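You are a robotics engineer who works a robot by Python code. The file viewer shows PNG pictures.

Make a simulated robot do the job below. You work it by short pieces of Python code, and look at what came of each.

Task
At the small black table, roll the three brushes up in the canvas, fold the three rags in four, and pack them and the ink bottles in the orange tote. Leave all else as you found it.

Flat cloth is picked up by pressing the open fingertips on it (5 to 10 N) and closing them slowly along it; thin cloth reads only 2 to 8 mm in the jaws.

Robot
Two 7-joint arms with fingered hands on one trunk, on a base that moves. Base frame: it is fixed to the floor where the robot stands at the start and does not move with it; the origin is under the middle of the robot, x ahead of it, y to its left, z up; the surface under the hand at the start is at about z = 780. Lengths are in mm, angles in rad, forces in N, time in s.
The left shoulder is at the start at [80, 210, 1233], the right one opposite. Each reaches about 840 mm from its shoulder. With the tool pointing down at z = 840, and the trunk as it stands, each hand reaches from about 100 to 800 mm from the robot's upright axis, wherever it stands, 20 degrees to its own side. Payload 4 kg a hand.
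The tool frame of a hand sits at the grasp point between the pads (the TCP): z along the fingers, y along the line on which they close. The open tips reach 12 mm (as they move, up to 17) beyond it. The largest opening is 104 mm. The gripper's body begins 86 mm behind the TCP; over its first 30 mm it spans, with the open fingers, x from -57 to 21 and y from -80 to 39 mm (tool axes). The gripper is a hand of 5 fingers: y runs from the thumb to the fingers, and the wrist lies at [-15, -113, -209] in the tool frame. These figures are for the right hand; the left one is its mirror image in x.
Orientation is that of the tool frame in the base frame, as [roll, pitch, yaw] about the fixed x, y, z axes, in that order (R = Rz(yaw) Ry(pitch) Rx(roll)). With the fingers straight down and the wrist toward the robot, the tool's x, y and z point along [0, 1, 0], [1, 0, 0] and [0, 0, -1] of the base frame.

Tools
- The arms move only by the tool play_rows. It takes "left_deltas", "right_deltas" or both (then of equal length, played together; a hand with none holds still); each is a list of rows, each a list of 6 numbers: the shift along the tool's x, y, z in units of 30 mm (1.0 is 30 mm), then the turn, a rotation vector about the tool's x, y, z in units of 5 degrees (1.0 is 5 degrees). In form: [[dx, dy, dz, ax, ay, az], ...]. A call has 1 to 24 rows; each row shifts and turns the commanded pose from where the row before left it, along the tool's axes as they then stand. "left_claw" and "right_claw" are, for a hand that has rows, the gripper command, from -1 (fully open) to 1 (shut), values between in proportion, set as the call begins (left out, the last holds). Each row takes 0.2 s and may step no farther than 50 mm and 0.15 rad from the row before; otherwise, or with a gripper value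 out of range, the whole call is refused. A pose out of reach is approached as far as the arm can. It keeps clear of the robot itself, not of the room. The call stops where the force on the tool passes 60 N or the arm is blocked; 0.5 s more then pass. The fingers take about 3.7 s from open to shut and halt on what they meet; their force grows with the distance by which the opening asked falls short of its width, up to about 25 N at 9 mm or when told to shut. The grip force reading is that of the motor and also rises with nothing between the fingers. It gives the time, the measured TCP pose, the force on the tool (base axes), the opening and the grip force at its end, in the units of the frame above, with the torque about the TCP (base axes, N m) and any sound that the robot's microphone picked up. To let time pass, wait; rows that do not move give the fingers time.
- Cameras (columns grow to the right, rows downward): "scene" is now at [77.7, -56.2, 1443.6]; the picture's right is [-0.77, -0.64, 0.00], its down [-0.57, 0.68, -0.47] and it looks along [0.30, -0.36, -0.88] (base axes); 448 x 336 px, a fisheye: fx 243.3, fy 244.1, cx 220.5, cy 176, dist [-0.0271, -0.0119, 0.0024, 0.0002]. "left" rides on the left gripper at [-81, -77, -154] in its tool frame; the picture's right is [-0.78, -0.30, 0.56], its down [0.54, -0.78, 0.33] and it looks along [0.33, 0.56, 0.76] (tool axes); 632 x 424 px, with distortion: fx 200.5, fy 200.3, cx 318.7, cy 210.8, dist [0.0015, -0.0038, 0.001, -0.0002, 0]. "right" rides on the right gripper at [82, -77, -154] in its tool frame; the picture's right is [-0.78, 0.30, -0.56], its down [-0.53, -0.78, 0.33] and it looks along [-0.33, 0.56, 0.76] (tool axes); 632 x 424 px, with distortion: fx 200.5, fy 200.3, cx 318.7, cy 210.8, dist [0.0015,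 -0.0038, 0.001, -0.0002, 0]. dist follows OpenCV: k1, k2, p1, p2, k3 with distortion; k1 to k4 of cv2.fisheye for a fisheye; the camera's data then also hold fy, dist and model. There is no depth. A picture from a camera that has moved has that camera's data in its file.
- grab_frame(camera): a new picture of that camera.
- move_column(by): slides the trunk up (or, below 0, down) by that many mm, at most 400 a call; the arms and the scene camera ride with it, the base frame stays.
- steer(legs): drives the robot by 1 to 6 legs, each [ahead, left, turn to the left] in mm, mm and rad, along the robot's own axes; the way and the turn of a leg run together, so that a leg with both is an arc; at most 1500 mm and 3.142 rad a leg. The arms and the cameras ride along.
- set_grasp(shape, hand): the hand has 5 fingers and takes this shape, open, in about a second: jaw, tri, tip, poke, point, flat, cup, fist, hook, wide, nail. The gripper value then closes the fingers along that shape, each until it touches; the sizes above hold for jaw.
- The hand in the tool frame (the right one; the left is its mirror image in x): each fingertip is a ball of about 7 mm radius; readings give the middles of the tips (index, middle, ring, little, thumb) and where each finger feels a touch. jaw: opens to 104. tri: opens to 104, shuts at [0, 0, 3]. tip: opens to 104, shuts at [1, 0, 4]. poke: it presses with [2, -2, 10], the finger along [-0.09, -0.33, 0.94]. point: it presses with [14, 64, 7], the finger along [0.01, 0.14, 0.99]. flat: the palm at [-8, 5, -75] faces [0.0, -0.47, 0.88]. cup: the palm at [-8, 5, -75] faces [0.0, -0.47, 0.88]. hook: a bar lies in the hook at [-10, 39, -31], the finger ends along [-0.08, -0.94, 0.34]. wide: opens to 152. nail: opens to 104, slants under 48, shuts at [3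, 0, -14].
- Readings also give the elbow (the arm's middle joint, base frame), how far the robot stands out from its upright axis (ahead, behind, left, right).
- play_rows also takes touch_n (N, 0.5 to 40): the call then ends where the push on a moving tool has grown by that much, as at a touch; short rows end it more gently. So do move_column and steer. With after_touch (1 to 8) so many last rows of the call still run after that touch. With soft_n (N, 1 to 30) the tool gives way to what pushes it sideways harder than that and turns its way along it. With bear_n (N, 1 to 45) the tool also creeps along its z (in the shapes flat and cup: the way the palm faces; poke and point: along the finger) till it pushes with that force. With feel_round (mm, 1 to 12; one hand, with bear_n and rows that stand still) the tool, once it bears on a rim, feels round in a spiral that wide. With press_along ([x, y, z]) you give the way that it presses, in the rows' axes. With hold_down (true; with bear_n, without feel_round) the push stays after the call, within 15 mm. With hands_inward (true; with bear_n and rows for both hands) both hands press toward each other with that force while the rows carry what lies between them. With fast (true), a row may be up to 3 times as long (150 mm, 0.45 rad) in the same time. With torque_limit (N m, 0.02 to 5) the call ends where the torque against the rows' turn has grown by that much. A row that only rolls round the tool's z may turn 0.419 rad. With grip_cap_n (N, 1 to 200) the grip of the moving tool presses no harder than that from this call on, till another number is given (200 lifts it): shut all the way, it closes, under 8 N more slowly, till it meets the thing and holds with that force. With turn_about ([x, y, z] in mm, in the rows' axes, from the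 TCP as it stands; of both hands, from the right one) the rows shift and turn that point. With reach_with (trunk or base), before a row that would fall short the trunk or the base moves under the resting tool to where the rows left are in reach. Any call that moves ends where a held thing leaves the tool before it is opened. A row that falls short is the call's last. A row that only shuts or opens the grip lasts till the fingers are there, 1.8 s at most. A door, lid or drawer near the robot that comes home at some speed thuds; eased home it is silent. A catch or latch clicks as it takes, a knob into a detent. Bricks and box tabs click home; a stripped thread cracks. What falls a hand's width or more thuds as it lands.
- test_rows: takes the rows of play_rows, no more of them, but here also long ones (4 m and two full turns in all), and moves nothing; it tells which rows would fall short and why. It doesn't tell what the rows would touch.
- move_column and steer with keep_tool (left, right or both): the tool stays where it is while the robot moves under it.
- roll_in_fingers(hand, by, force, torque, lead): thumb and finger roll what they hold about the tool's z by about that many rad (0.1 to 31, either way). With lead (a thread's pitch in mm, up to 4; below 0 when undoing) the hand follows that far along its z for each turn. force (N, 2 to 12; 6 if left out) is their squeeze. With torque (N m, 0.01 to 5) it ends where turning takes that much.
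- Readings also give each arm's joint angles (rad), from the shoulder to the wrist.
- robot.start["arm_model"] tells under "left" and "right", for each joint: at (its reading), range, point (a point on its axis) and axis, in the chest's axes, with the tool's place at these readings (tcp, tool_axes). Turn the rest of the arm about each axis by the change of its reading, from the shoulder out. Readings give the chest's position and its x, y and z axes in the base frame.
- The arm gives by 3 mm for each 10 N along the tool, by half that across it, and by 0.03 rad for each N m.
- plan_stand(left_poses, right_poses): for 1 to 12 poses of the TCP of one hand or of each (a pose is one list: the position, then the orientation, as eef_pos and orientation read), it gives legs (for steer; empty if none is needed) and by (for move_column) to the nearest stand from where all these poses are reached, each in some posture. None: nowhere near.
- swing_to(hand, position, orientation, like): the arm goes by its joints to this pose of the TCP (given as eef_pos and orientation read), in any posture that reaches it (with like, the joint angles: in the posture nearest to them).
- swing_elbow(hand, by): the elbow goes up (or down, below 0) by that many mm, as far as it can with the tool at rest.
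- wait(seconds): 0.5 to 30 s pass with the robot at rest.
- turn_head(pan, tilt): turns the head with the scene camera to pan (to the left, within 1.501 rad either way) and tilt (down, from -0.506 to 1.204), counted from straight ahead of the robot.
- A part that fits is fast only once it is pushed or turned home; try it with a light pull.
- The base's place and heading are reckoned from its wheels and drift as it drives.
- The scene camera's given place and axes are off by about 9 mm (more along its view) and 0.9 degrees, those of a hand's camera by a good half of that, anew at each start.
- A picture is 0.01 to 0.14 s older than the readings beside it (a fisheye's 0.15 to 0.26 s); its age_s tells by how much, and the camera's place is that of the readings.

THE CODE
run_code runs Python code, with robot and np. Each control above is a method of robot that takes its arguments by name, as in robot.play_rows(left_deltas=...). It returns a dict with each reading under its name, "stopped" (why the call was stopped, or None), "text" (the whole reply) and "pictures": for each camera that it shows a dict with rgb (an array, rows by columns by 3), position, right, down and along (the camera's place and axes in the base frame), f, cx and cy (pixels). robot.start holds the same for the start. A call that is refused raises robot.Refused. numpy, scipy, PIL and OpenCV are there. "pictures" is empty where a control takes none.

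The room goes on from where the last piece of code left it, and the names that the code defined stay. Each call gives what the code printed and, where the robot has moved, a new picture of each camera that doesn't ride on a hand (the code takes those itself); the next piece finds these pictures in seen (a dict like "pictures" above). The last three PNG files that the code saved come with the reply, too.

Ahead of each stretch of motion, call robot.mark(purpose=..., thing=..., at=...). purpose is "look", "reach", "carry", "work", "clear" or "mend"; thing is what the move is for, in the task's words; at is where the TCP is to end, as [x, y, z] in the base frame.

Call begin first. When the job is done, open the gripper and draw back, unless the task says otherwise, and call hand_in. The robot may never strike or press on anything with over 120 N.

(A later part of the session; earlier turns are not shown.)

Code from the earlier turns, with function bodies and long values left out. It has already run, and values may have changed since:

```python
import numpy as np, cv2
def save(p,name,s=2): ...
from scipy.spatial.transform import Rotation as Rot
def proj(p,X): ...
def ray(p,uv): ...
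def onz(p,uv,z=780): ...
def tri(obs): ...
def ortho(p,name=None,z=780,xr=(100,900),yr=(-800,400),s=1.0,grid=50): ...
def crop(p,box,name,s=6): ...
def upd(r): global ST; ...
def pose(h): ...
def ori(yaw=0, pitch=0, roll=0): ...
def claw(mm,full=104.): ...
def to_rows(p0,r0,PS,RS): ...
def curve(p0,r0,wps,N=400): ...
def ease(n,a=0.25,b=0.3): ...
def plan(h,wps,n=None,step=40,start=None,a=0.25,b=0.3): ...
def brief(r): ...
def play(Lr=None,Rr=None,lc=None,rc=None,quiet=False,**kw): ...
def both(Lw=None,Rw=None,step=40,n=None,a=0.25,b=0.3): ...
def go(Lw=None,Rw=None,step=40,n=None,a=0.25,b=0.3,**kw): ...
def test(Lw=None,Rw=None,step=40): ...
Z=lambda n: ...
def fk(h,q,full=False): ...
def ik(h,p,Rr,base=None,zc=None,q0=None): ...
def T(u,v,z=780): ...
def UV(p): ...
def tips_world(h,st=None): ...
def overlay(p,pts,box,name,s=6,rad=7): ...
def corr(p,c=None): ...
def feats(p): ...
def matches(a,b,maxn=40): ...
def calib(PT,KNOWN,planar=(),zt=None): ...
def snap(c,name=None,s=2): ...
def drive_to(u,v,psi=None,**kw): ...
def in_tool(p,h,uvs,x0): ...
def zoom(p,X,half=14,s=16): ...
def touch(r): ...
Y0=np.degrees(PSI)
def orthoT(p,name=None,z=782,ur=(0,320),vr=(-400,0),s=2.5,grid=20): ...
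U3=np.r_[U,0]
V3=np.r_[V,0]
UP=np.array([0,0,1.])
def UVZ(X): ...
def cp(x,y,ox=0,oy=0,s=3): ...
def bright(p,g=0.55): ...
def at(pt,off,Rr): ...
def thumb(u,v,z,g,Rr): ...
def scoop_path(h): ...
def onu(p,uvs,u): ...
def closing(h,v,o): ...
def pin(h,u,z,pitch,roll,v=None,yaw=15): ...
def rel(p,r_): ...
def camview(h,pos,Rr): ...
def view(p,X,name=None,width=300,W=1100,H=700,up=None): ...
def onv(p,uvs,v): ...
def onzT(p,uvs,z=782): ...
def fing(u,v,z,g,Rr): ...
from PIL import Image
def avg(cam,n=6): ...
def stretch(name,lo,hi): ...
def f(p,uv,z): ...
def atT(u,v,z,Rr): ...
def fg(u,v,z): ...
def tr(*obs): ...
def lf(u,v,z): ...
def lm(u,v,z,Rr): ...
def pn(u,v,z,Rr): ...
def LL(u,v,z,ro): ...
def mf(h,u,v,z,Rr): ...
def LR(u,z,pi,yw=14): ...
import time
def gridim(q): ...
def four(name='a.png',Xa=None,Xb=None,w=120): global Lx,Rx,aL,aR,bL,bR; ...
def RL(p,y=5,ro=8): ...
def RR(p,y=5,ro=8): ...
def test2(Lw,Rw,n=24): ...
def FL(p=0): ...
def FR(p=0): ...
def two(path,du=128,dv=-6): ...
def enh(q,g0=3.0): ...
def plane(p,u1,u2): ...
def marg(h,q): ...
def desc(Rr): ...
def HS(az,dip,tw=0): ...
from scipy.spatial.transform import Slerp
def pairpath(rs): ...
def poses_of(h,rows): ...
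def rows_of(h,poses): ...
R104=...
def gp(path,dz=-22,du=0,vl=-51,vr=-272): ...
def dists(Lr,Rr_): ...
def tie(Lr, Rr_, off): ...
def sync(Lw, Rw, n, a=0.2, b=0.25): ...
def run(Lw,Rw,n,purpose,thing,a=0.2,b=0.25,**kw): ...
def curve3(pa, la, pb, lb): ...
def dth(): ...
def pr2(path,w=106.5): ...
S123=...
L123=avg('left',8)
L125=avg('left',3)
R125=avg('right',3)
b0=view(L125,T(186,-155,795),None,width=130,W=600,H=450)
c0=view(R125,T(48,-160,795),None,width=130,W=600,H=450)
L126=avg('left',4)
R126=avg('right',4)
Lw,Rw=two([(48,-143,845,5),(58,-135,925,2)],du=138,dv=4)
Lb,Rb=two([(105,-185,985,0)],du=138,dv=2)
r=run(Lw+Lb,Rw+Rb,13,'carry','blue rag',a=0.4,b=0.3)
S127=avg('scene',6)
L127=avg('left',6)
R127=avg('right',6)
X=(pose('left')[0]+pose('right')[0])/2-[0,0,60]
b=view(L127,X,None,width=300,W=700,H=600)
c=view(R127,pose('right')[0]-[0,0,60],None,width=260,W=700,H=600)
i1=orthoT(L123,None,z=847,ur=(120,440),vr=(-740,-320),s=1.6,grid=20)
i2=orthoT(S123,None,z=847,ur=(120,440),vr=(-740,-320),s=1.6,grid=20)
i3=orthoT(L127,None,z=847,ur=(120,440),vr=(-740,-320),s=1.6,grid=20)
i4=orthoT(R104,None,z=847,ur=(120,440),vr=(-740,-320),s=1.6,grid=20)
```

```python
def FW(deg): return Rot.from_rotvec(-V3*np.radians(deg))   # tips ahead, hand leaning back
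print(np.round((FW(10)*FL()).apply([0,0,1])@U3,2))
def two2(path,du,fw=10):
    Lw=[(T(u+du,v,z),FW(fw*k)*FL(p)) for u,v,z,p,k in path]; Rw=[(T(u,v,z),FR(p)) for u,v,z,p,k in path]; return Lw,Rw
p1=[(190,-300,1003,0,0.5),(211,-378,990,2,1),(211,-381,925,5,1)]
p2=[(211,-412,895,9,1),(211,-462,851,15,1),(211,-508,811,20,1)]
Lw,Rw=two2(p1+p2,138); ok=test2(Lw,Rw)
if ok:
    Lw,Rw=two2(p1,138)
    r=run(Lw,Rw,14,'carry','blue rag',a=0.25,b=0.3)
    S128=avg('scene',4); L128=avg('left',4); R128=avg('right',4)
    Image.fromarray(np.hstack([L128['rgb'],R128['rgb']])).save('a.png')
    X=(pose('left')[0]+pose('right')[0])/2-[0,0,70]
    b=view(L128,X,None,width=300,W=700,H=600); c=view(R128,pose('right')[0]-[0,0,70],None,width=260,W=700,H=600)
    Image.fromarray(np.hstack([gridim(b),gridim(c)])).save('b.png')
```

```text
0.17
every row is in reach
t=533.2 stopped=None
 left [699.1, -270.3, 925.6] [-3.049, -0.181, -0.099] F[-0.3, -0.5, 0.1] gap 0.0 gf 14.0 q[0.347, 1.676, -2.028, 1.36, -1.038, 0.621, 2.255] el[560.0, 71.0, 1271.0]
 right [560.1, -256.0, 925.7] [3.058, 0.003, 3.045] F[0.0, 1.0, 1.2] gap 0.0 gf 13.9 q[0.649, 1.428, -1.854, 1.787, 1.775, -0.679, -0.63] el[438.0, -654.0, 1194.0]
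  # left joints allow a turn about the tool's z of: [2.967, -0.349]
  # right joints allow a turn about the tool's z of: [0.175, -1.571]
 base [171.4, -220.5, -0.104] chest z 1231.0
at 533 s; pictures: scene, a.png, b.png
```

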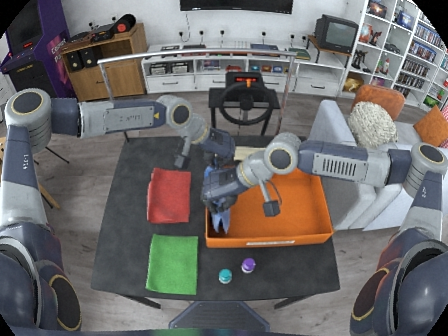

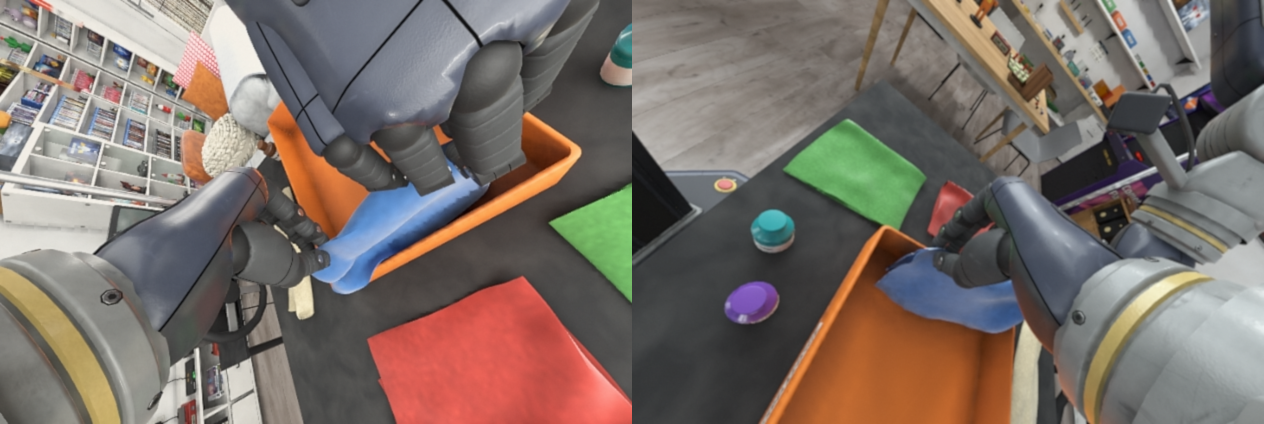

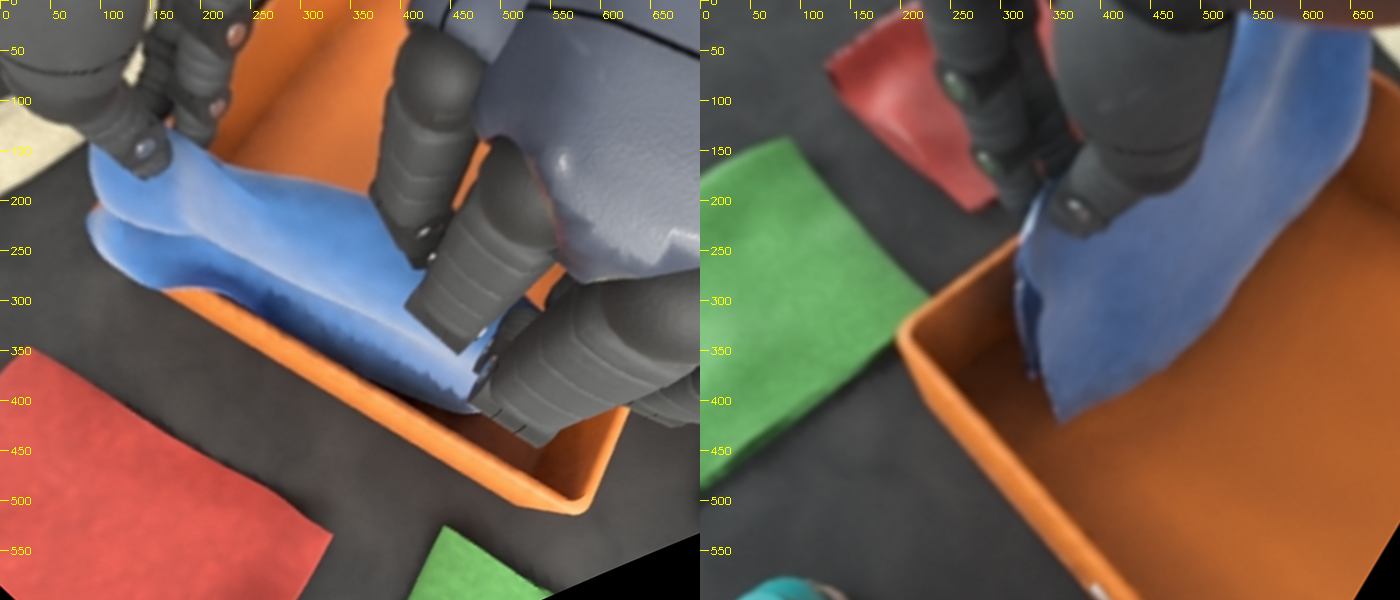

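```python
Lw,Rw=two2([(211,-420,930,7,1)],138)
r=run(Lw,Rw,4,'carry','blue rag',quiet=True)
L129=avg('left',4); R129=avg('right',4)
X=(pose('left')[0]+pose('right')[0])/2-[0,0,70]
b=view(L129,X,None,width=300,W=700,H=600); c=view(R129,pose('right')[0]-[0,0,70],None,width=260,W=700,H=600)
Image.fromarray(np.hstack([gridim(b),gridim(c)])).save('b.png')
```

```text
at 535 s; pictures: scene, b.png
```

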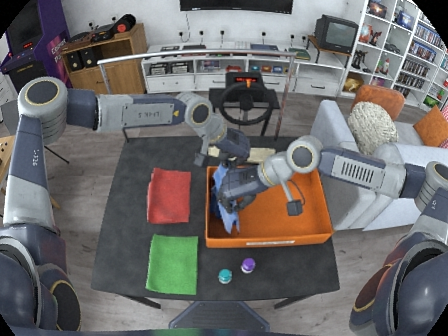

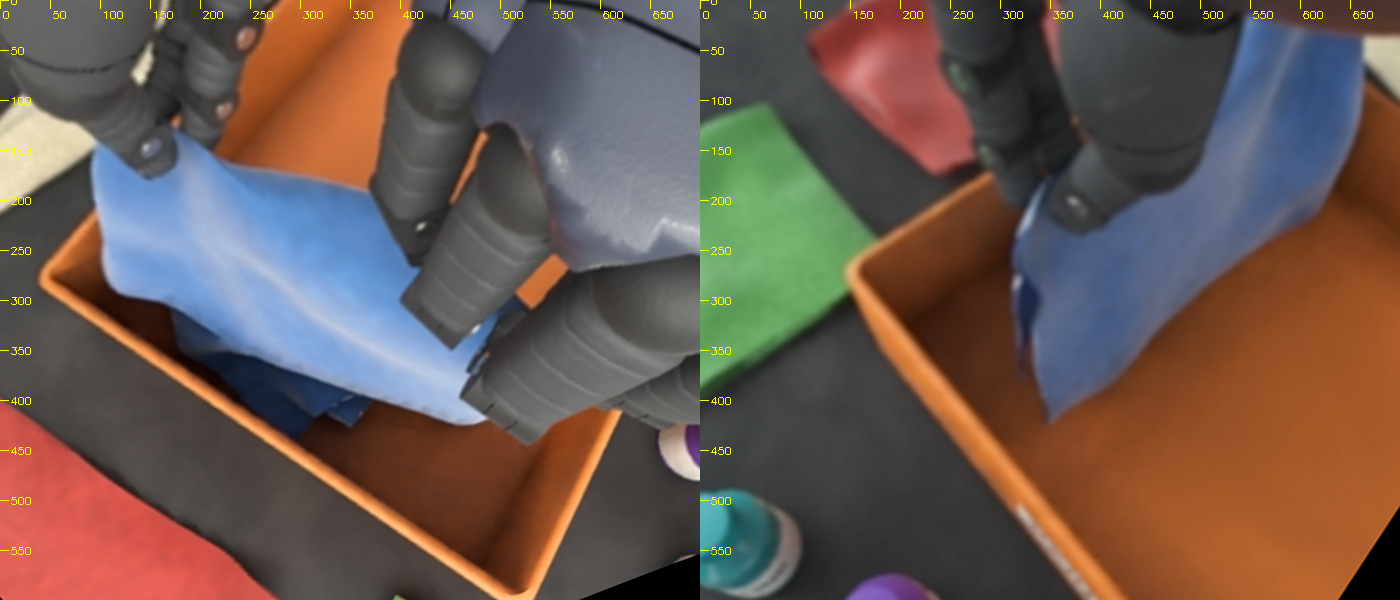

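```python
S129=avg('scene',16); L129=avg('left',10); R129=avg('right',10)
def gam(q,g=0.55): return dict(q,rgb=(255*(q['rgb']/255.)**g).astype(np.uint8))
X=T(285,-405,840)
a=view(S129,X,None,width=300,W=700,H=700); b=view(L129,X,None,width=260,W=700,H=700)
Image.fromarray(np.hstack([gridim(gam(a)),gridim(gam(b))])).save('b.png')
c=view(R129,T(230,-415,860),None,width=240,W=700,H=700)
b1=view(L128,T(285,-375,840),None,width=260,W=700,H=700)
Image.fromarray(np.hstack([gridim(gam(c)),gridim(gam(b1))])).save('a.png')
print(dth(),np.round(UVZ(L129['position'])),np.round(UVZ(R129['position'])))
```

```text
[17.3 15.9] [ 242. -361. 1073.] [ 132. -515. 1082.]
at 535 s; pictures: b.png, a.png
```

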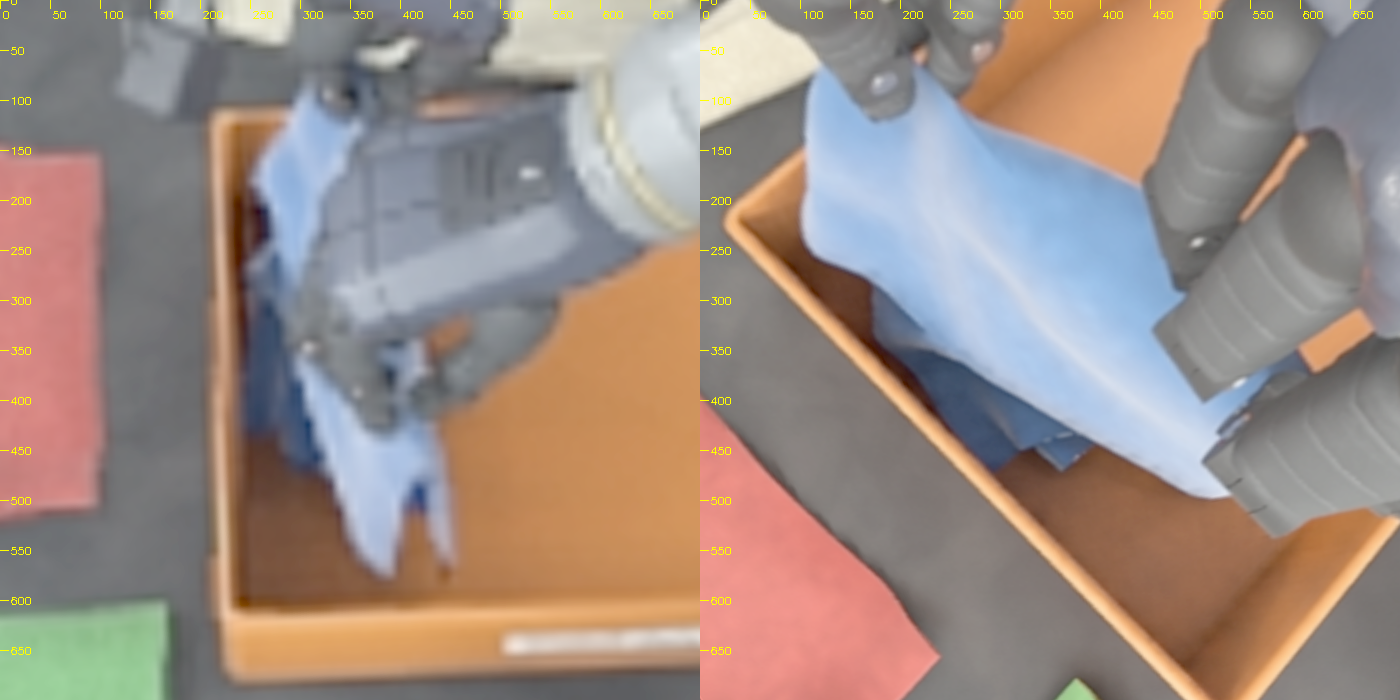

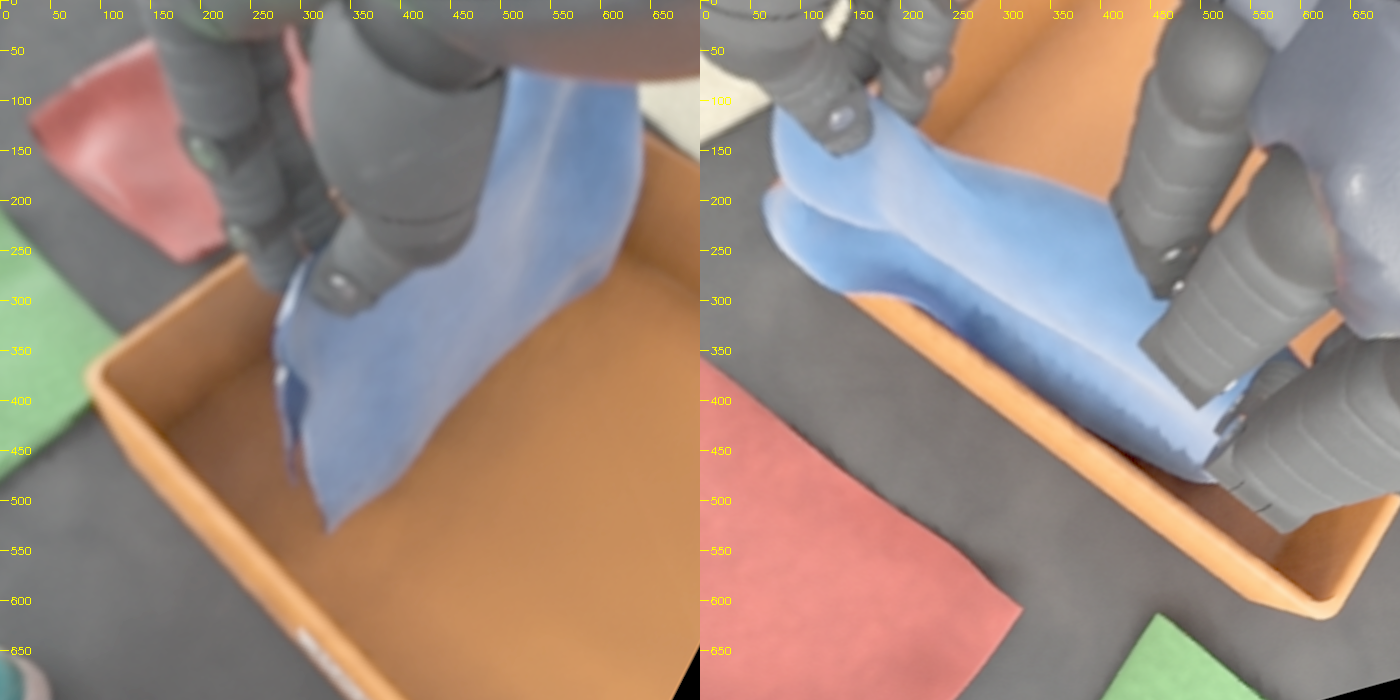

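```python
def tilted(u,v,z,ang,d=138,fl=None,depth=0):
    # left pinch at (u,v,z); the ridge runs back and down from it by ang
    e=-(np.cos(np.radians(ang))*U3+np.sin(np.radians(ang))*UP)
    Rl_=FW(ang if fl is None else fl)*FL(); Rr_=FW(ang)*FR()
    return (T(u,v,z),Rl_),(T(u,v,z)+e*d+Rr_.apply([0,0,depth]),Rr_)
W=[tilted(352,-425,1010,8,fl=12),tilted(355,-425,1095,40),tilted(350,-425,1150,78)]
Lw=[w[0] for w in W]; Rw=[w[1] for w in W]
print(dists(*sync(Lw,Rw,20)))
test2(Lw+[Lw[-1]],Rw+[tilted(350,-425,1150,78,depth=25)[1]])
```

```text
[137, 137, 138, 138, 138, 138, 138, 138, 138, 138, 138, 138, 138, 137, 137, 137, 137, 138, 138, 138]
left hand would fall short: row 24 (row 24: joint 5 at its end (1 is at the shoulder); short by 2.0 mm and 0.052 rad; another posture of the arm reaches the last pose; with reach_with the robot looks for a place from which the rows are in reach)
at 535 s; pictures: scene
```

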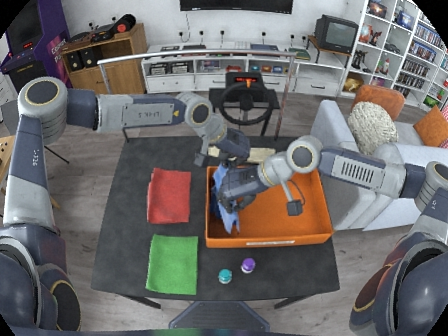

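```python
for fl,vv in ((68,-425),(60,-425),(68,-390),(68,-460)):
    W=[tilted(352,-425,1010,8,fl=12),tilted(355,(vv-425)/2,1095,40,fl=38),tilted(350,vv,1150,78,fl=fl)]
    Lw=[w[0] for w in W]; Rw=[w[1] for w in W]; print(fl,vv,end=' ')
    test2(Lw+[Lw[-1]],Rw+[tilted(350,vv,1150,78,depth=25)[1]])
```

```text
68 -425 every row is in reach
60 -425 every row is in reach
68 -390 every row is in reach
68 -460 every row is in reach
at 535 s; pictures: scene
```

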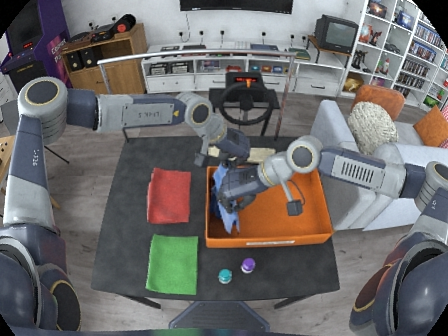

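```python
W=[tilted(352,-425,1010,8,fl=12),tilted(355,-425,1095,40,fl=38),tilted(350,-425,1150,78,fl=66)]
Lw=[w[0] for w in W]; Rw=[w[1] for w in W]
r=run(Lw,Rw,20,'mend','blue rag')
print(dth())
time.sleep(1)
S130=avg('scene',10); L130=avg('left',6); R130=avg('right',6)
X=T(355,-425,1040)
a=view(S130,X,None,width=260,W=460,H=640); b=view(L130,X,None,width=260,W=470,H=640); c=view(R130,X,None,width=260,W=470,H=640)
Image.fromarray(np.hstack([gridim(gam(x,0.75)) for x in (a,b,c)])).save('b.png')
Image.fromarray(np.hstack([L130['rgb'],R130['rgb']])).save('a.png')
print(np.round(UVZ(L130['position'])),np.round(UVZ(R130['position'])))
```

```text
t=541.5 stopped=None
 left [694.2, -314.0, 1149.3] [3.141, -1.152, -0.098] F[1.2, 0.0, -0.5] gap 0.0 gf 14.4 q[0.346, 1.031, -1.084, 1.993, -2.684, 1.155, 2.445] el[517.0, 59.0, 1070.0]
 right [665.5, -310.9, 1014.9] [3.109, 1.358, 3.003] F[-0.2, -0.8, -1.6] gap 0.0 gf 13.5 q[1.049, 0.956, -1.997, 2.075, -0.436, -0.534, -0.115] el[319.0, -672.0, 1066.0]
  # left joints allow a turn about the tool's z of: [3.142, -0.175]
  # right joints allow a turn about the tool's z of: [0.349, -1.222]
 base [171.4, -220.5, -0.104] chest z 1231.9
[17.3 13.7]
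[ 180. -351. 1139.] [ 146. -500.  972.]
at 542 s; pictures: scene, b.png, a.png
```

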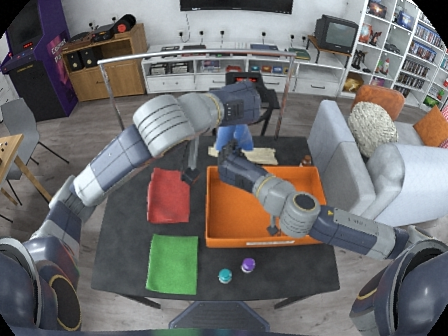

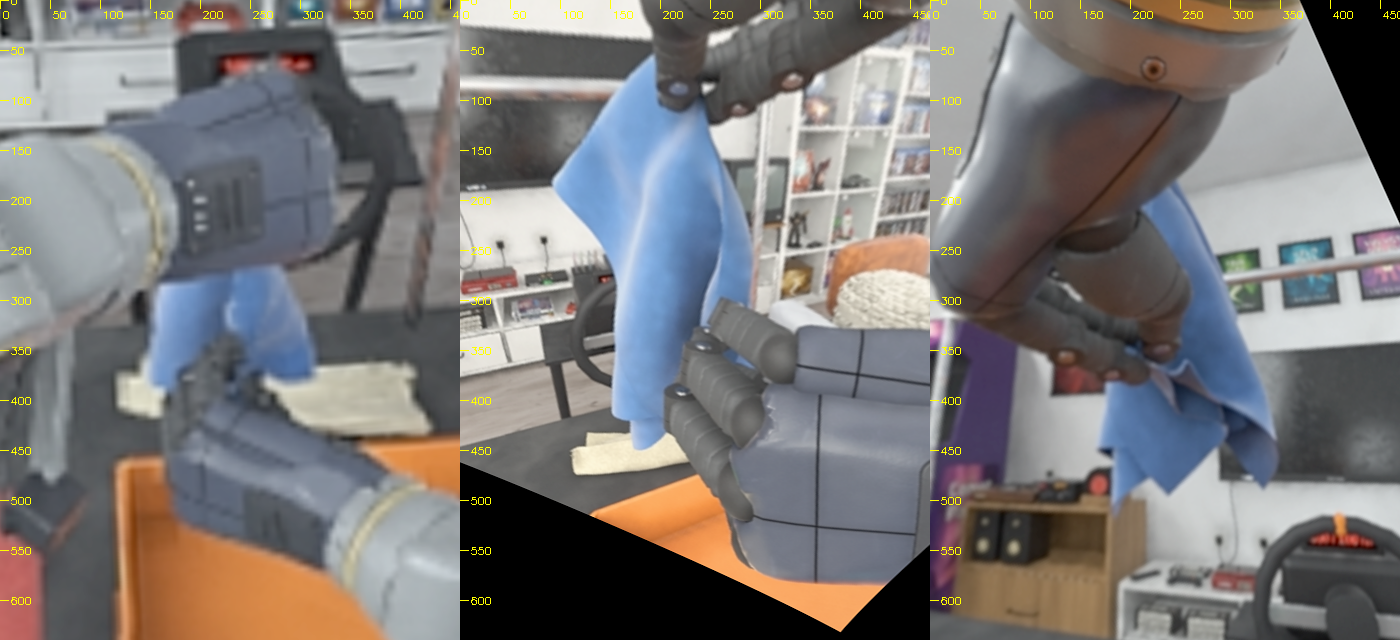

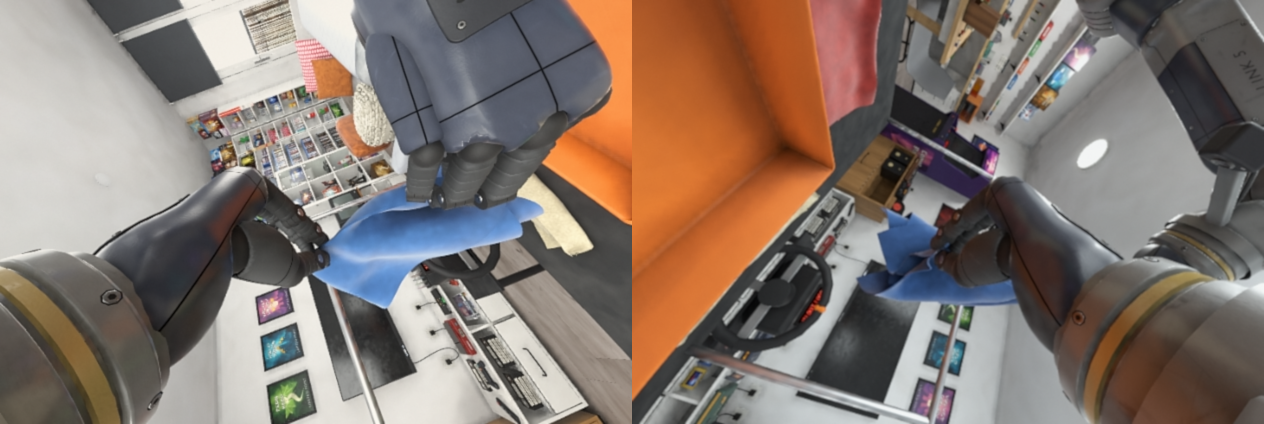

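```python
R130=avg('right',16); L130=avg('left',10)
X=T(350,-425,985)
c=view(R130,X,None,width=150,W=750,H=650); b=view(L130,X,None,width=170,W=650,H=650)
Image.fromarray(np.hstack([gridim(gam(c,0.7)),gridim(gam(b,0.9))])).save('b.png')
e=enh(dict(c,rgb=np.dstack([c['rgb'][...,2]]*3)),1.5); Image.fromarray(gridim(e)).save('a.png')
for h in ('left','right'): print(np.round([UVZ(t) for t in tips_world(h)],1))
```

```text
[[ 351.4 -429.8 1141.7]
 [ 358.2 -430.7 1158.1]
 [ 361.2 -425.7 1174.6]
 [ 356.3 -428.2 1192.3]
 [ 353.2 -413.6 1147.3]]
[[ 322.5 -424.2 1006.3]
 [ 327.3 -421.2 1024. ]
 [ 327.5 -426.2 1042.2]
 [ 318.  -423.3 1058.2]
 [ 324.5 -433.3 1016.3]]
at 542 s; pictures: b.png, a.png
```

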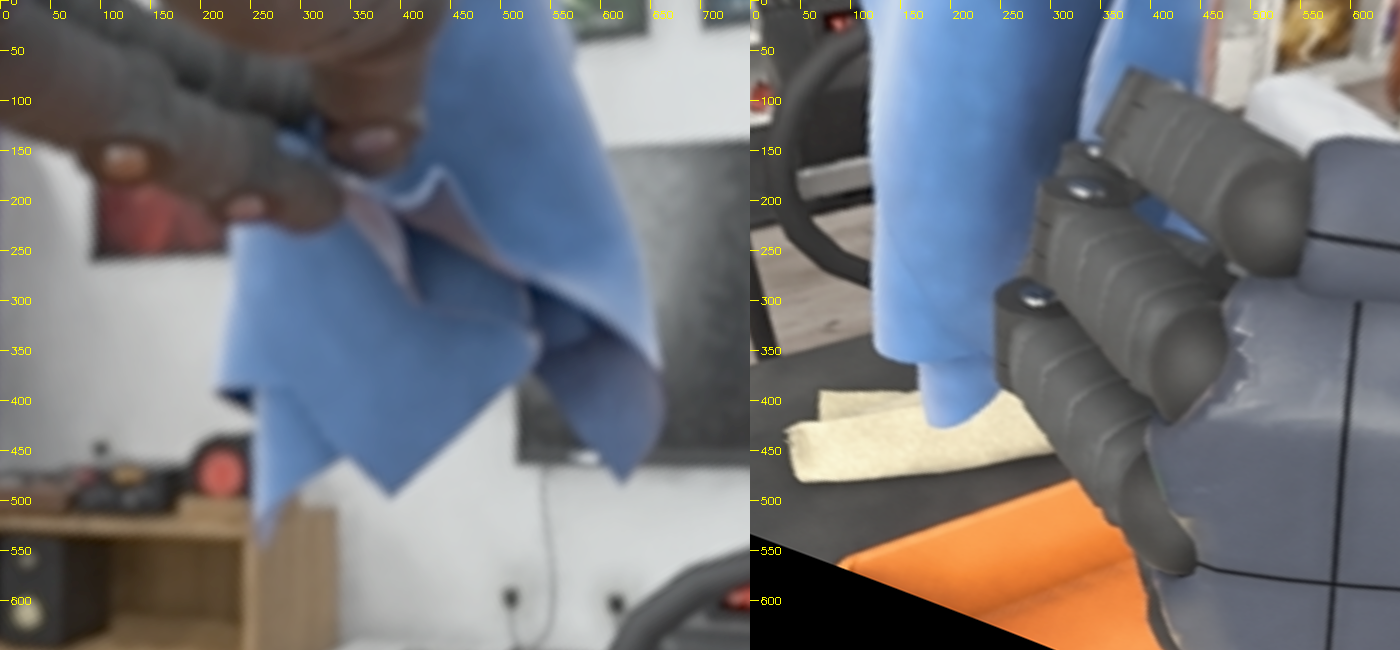

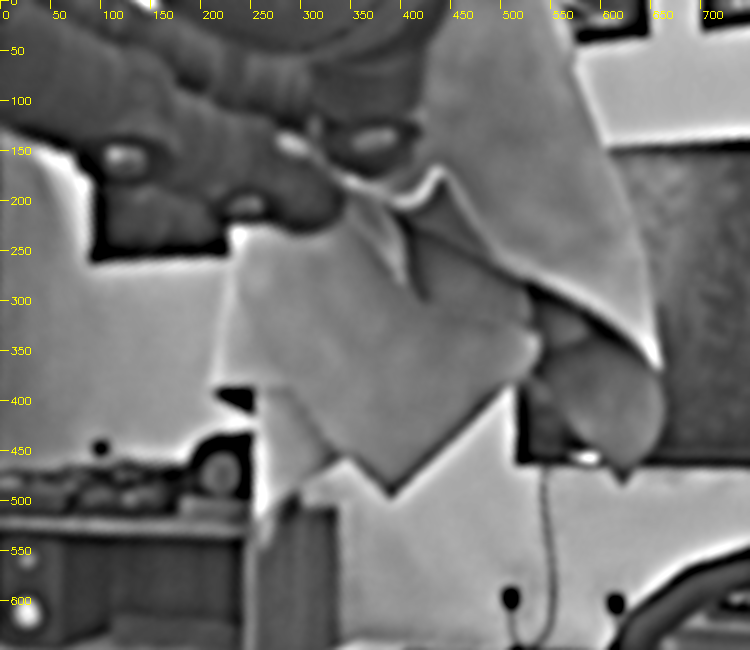

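```python
pr_,Rr0=pose('right')
Rv=ori(Y0+62,28,8)
Rw=[(pr_-Rr0.apply([0,0,35])-V3*8,Rr0),(T(285,-515,1060),Slerp([0,1],Rot.concatenate([Rr0,Rv]))(0.5)),(T(335,-570,1110),Rv)]
if test2(None,Rw):
    robot.mark(purpose='mend',thing='blue rag',at=[float(x) for x in Rw[-1][0]])
    play(None,Z(3),rc=claw(44),quiet=True)
    r=go(None,Rw,n=15,rc=claw(44))
    time.sleep(1)
    S131=avg('scene',10); L131=avg('left',6); R131=avg('right',6)
    X=T(365,-425,1055)
    a=view(S131,X,None,width=260,W=460,H=640); b=view(L131,X,None,width=260,W=470,H=640); c=view(R131,X,None,width=260,W=470,H=640)
    Image.fromarray(np.hstack([gridim(gam(x,0.75)) for x in (a,b,c)])).save('b.png')
    Image.fromarray(np.hstack([L131['rgb'],R131['rgb']])).save('a.png')
    print(np.round(UVZ(L131['position'])),np.round(UVZ(R131['position'])))
```

```text
every row is in reach
t=548.8 stopped=None
 left [694.2, -314.4, 1149.6] [3.141, -1.152, -0.098] F[-0.7, 1.9, 0.3] gap 0.0 gf 13.9 q[0.344, 1.033, -1.082, 1.993, -2.683, 1.157, 2.447] el[517.0, 59.0, 1070.0]
 right [664.5, -455.8, 1111.7] [2.65, -0.134, 2.552] F[-1.4, -0.4, -2.3] gap 42.6 gf 0.0 q[1.141, 1.255, -1.197, 1.56, 2.08, -1.133, -0.744] el[307.0, -710.0, 1132.0]
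  # right joints allow a turn about the tool's z of: [1.047, -2.269]
 base [171.4, -220.5, -0.104] chest z 1231.7
[ 179. -351. 1139.] [ 211. -667. 1228.]
at 549 s; pictures: scene, b.png, a.png
```

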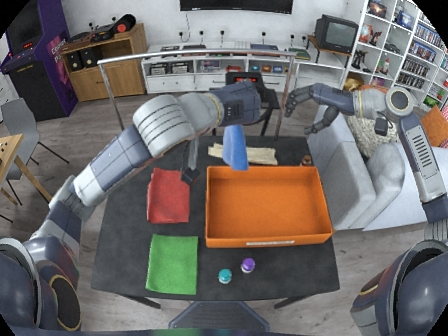

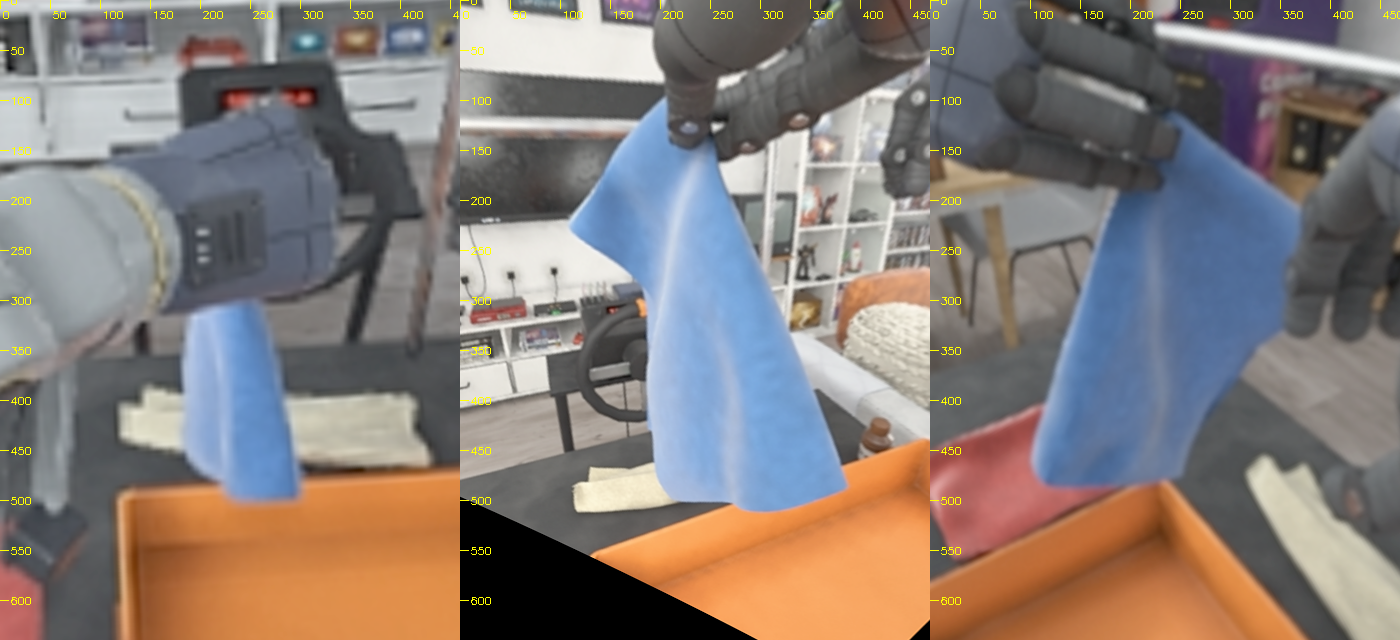

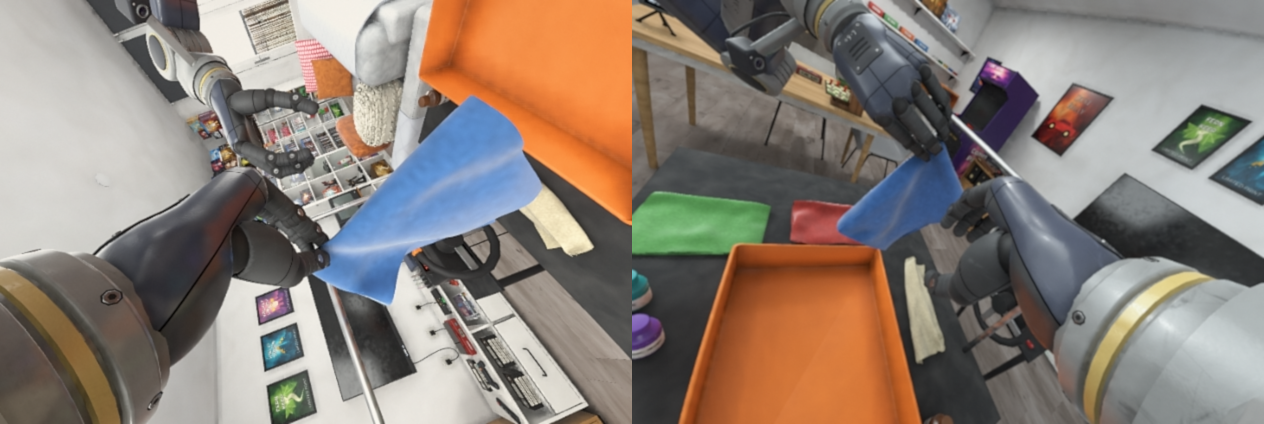

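```python
print('ridge bottom',tr((b,(386,485)),(c,(103,463))),tr((a,(297,497)),(c,(108,478))),tr((a,(297,497)),(b,(386,485))))
print('left lobe bottom',tr((a,(190,465)),(b,(200,485))))
print('#1',tr((b,(110,230)),(view(L130,T(355,-425,1040),None,width=260,W=470,H=640),(93,183))))
print(onv(b,[(110,230)],-400),onv(b,[(110,230)],-420))
print(onv(c,[(185,195),(140,330),(105,455),(255,475),(330,340),(365,210)],-440))
c2=view(R131,T(365,-430,1050),None,width=220,W=700,H=760); b2=view(L131,T(365,-430,1050),None,width=220,W=700,H=760)
eb=lambda q:enh(dict(q,rgb=np.dstack([q['rgb'][...,2]]*3)),2)
Image.fromarray(np.hstack([gridim(eb(b2)),gridim(eb(c2))])).save('a.png')
```

```text
ridge bottom (array([ 270.6, -452.1, 1016.8]), ([2.2, 2.2],)) (array([ 273.2, -454. , 1009.6]), ([0.1, 0.1],)) (array([ 269.4, -453.3, 1014.9]), ([0.0, 0.0],))
left lobe bottom (array([ 340.1, -396.8,  964.6]), ([4.2, 4.2],))
#1 (array([ 175.6, -350.6, 1139.5]), ([0.3, 0.3],))
[[ 847.1 1028. ]] [[1120.2  982.7]]
[[ 329.5 1137.9]
 [ 302.7 1077.3]
 [ 277.5 1011.2]
 [ 370.4  946.5]
 [ 423.1 1029.8]
 [ 439.6 1108.6]]
at 549 s; pictures: a.png
```

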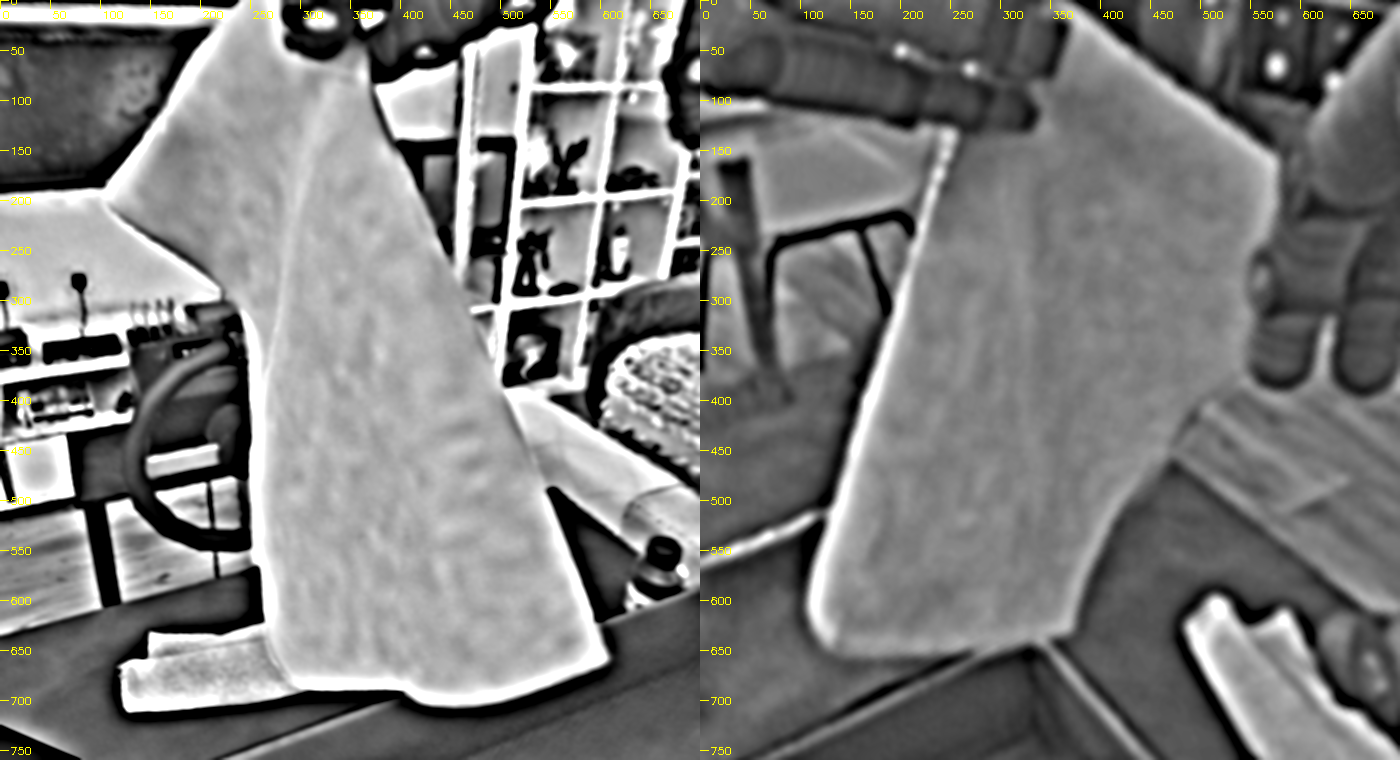

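```python
Rz=lambda d:Rot.from_euler('z',d,degrees=True)
Rg=Rz(11)*FW(56)*FR(); zt=Rg.apply([0,0,1]); Pg=T(313,-435,1024)
Rw=[(T(275,-520,1090),Slerp([0,1],Rot.concatenate([pose('right')[1],Rg]))(0.6)),(Pg-62*zt,Rg)]
if test2(None,Rw+[(Pg,Rg)]):
    robot.mark(purpose='mend',thing='blue rag',at=[float(x) for x in Pg])
    r=go(None,Rw,n=14,rc=claw(58))
    S132=avg('scene',6); L132=avg('left',6); R132=avg('right',12)
    X=T(310,-435,1000)
    c=view(R132,X,None,width=190,W=750,H=700); b=view(L132,X,None,width=200,W=650,H=700)
    Image.fromarray(np.hstack([gridim(gam(c,0.7)),gridim(gam(b,0.9))])).save('b.png')
    Image.fromarray(gridim(eb(c))).save('a.png')
    print(np.round(UVZ(R132['position'])))
```

```text
every row is in reach
t=551.9 stopped=None
 left [694.4, -313.9, 1149.5] [3.141, -1.15, -0.098] F[-0.1, 0.9, -1.0] gap 0.0 gf 14.0 q[0.344, 1.033, -1.08, 1.991, -2.681, 1.157, 2.447] el[517.0, 59.0, 1070.0]
 right [604.9, -324.3, 1057.9] [3.138, 0.972, -3.055] F[-1.6, -1.2, -0.2] gap 56.0 gf 0.0 q[1.141, 1.082, -1.564, 2.262, 1.023, -0.782, -1.007] el[300.0, -694.0, 1091.0]
  # right joints allow a turn about the tool's z of: [0.873, -2.269]
 base [171.4, -220.5, -0.104] chest z 1231.3
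[ 102. -553. 1084.]
at 552 s; pictures: scene, b.png, a.png
```

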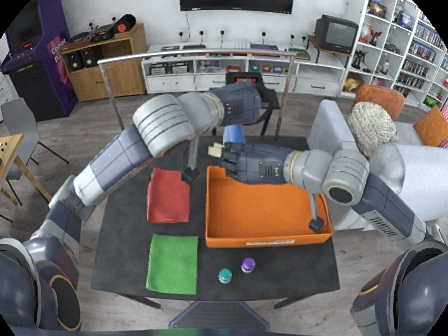

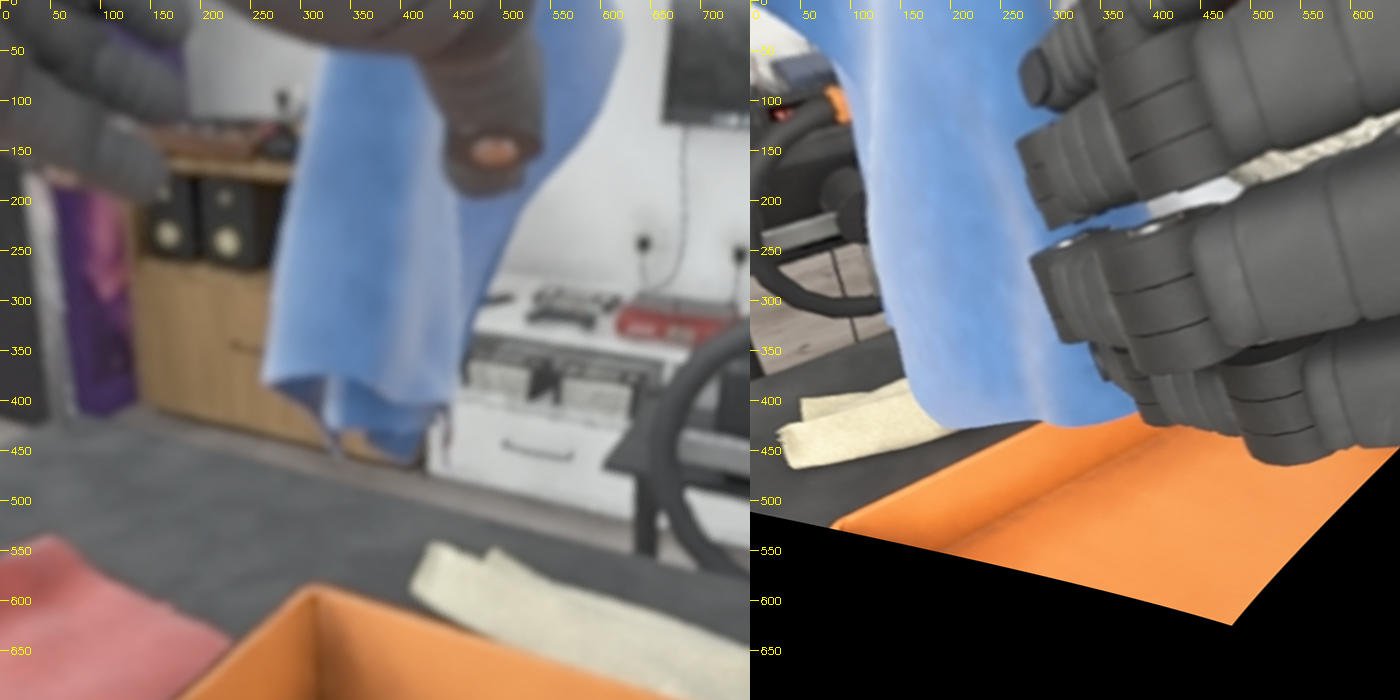

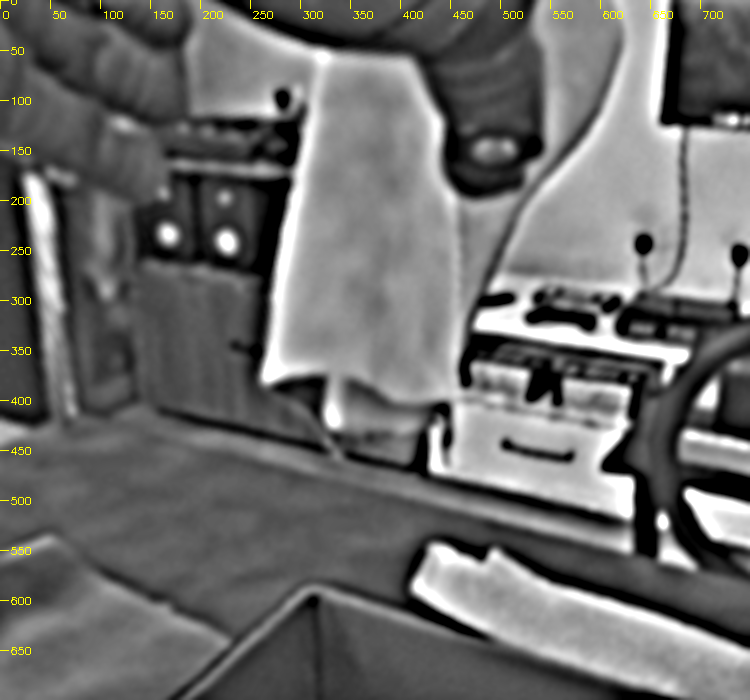

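```python
PL0=T(353,-422,1146)
def onsph(q,px,R_):
    d=ray(q,px)[0]; o=q['position']-PL0; bq=o@d; disc=bq*bq-(o@o-R_*R_)
    return [np.round(UVZ(q['position']+t*d),1) for t in (-bq-np.sqrt(max(disc,0)),-bq+np.sqrt(max(disc,0)))],round(float(np.sqrt(max(o@o-bq*bq,0))))
for nm,px,Rs in [('O nose',(264,384),(156,163)),('O mid',(340,373),(156,163)),('O right',(420,403),(165,180)),('I nose',(330,428),(172,178,186)),('I corner',(405,463),(200,215)),('O left tip',(340,458),(200,)),('O right tip',(447,463),(200,))]:
    for R_ in Rs: print(nm,R_,onsph(c,px,R_))
c131=view(R131,T(365,-425,1055),None,width=260,W=470,H=640); b131=view(L131,T(365,-425,1055),None,width=260,W=470,H=640)
print(tr((c,(264,384)),(b131,(386,485))), tr((c,(447,463)),(c131,(255,475))))
```

```text
O nose 156 ([array([ 281.2, -421.1,  997.9]), array([ 281.2, -421.1,  997.9])], 165)
O nose 163 ([array([ 281.2, -421.1,  997.9]), array([ 281.2, -421.1,  997.9])], 165)
O mid 156 ([array([ 294.9, -433.8,  998.5]), array([ 294.9, -433.8,  998.5])], 159)
O mid 163 ([array([ 266.2, -451.5, 1011.2]), array([ 323.7, -416.1,  985.8])], 159)
O right 165 ([array([ 298.7, -453.7,  993.4]), array([ 298.7, -453.7,  993.4])], 165)
O right 180 ([array([ 239.5, -483.6, 1020.6]), array([ 357.9, -423.8,  966.1])], 165)
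I nose 172 ([array([ 282.2, -438.7,  989.9]), array([ 282.2, -438.7,  989.9])], 172)
I nose 178 ([array([ 247.3, -460.9, 1008.2]), array([ 317.1, -416.6,  971.7])], 172)
I nose 186 ([array([ 227.8, -473.2, 1018.3]), array([ 336.6, -404.3,  961.6])], 172)
I corner 200 ([array([ 212.7, -495. , 1023.6]), array([ 355. , -420.4,  946. ])], 179)
I corner 215 ([array([ 188.8, -507.5, 1036.6]), array([ 378.8, -407.9,  933. ])], 179)
O left tip 200 ([array([ 208.2, -487.2, 1024.4]), array([ 346. , -401.9,  947.1])], 179)
O right tip 200 ([array([ 215.4, -500.1, 1023.7]), array([ 360.8, -432.2,  946.4])], 179)
(array([ 258.8, -444. , 1016.8]), ([8.1, 8.1],)) (array([ 377.7, -426.9,  935.5]), ([3.3, 3.3],))
at 552 s; pictures: none, as the robot has not moved
```

```python
Pg=T(318,-433,1021)
robot.mark(purpose='mend',thing='blue rag',at=[float(x) for x in Pg])
r=go(None,[(Pg,Rg)],n=7,quiet=True)
R133=avg('right',5); c0=view(R133,T(310,-435,1005),None,width=150,W=600,H=520)
r=play(None,Z(9),rc=1)
print(dth())
R134=avg('right',6); c1=view(R134,T(310,-435,1005),None,width=150,W=600,H=520)
Image.fromarray(np.hstack([gridim(gam(c0,0.7)),gridim(gam(c1,0.7))])).save('b.png')
```

```text
t=557.8 stopped=None
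 left [694.4, -314.0, 1149.4] [3.141, -1.15, -0.098] F[-0.5, 0.6, -1.4] gap 0.0 gf 13.8 q[0.344, 1.033, -1.08, 1.991, -2.681, 1.157, 2.447] el[517.0, 59.0, 1070.0]
 right [661.4, -317.4, 1020.9] [-3.132, 0.981, -3.039] F[0.1, -0.9, -1.4] gap 0.0 gf 13.8 q[1.016, 1.049, -1.599, 2.03, 1.021, -0.665, -1.126] el[330.0, -679.0, 1082.0]
  # left_mean force: [-0.38, 0.53, -1.09]
  # right_mean force: [0.04, -0.96, -1.71]
  # right joints allow a turn about the tool's z of: [1.047, -1.047]
 base [171.4, -220.5, -0.104] chest z 1231.3
[17.3 15.7]
at 558 s; pictures: scene, b.png
```

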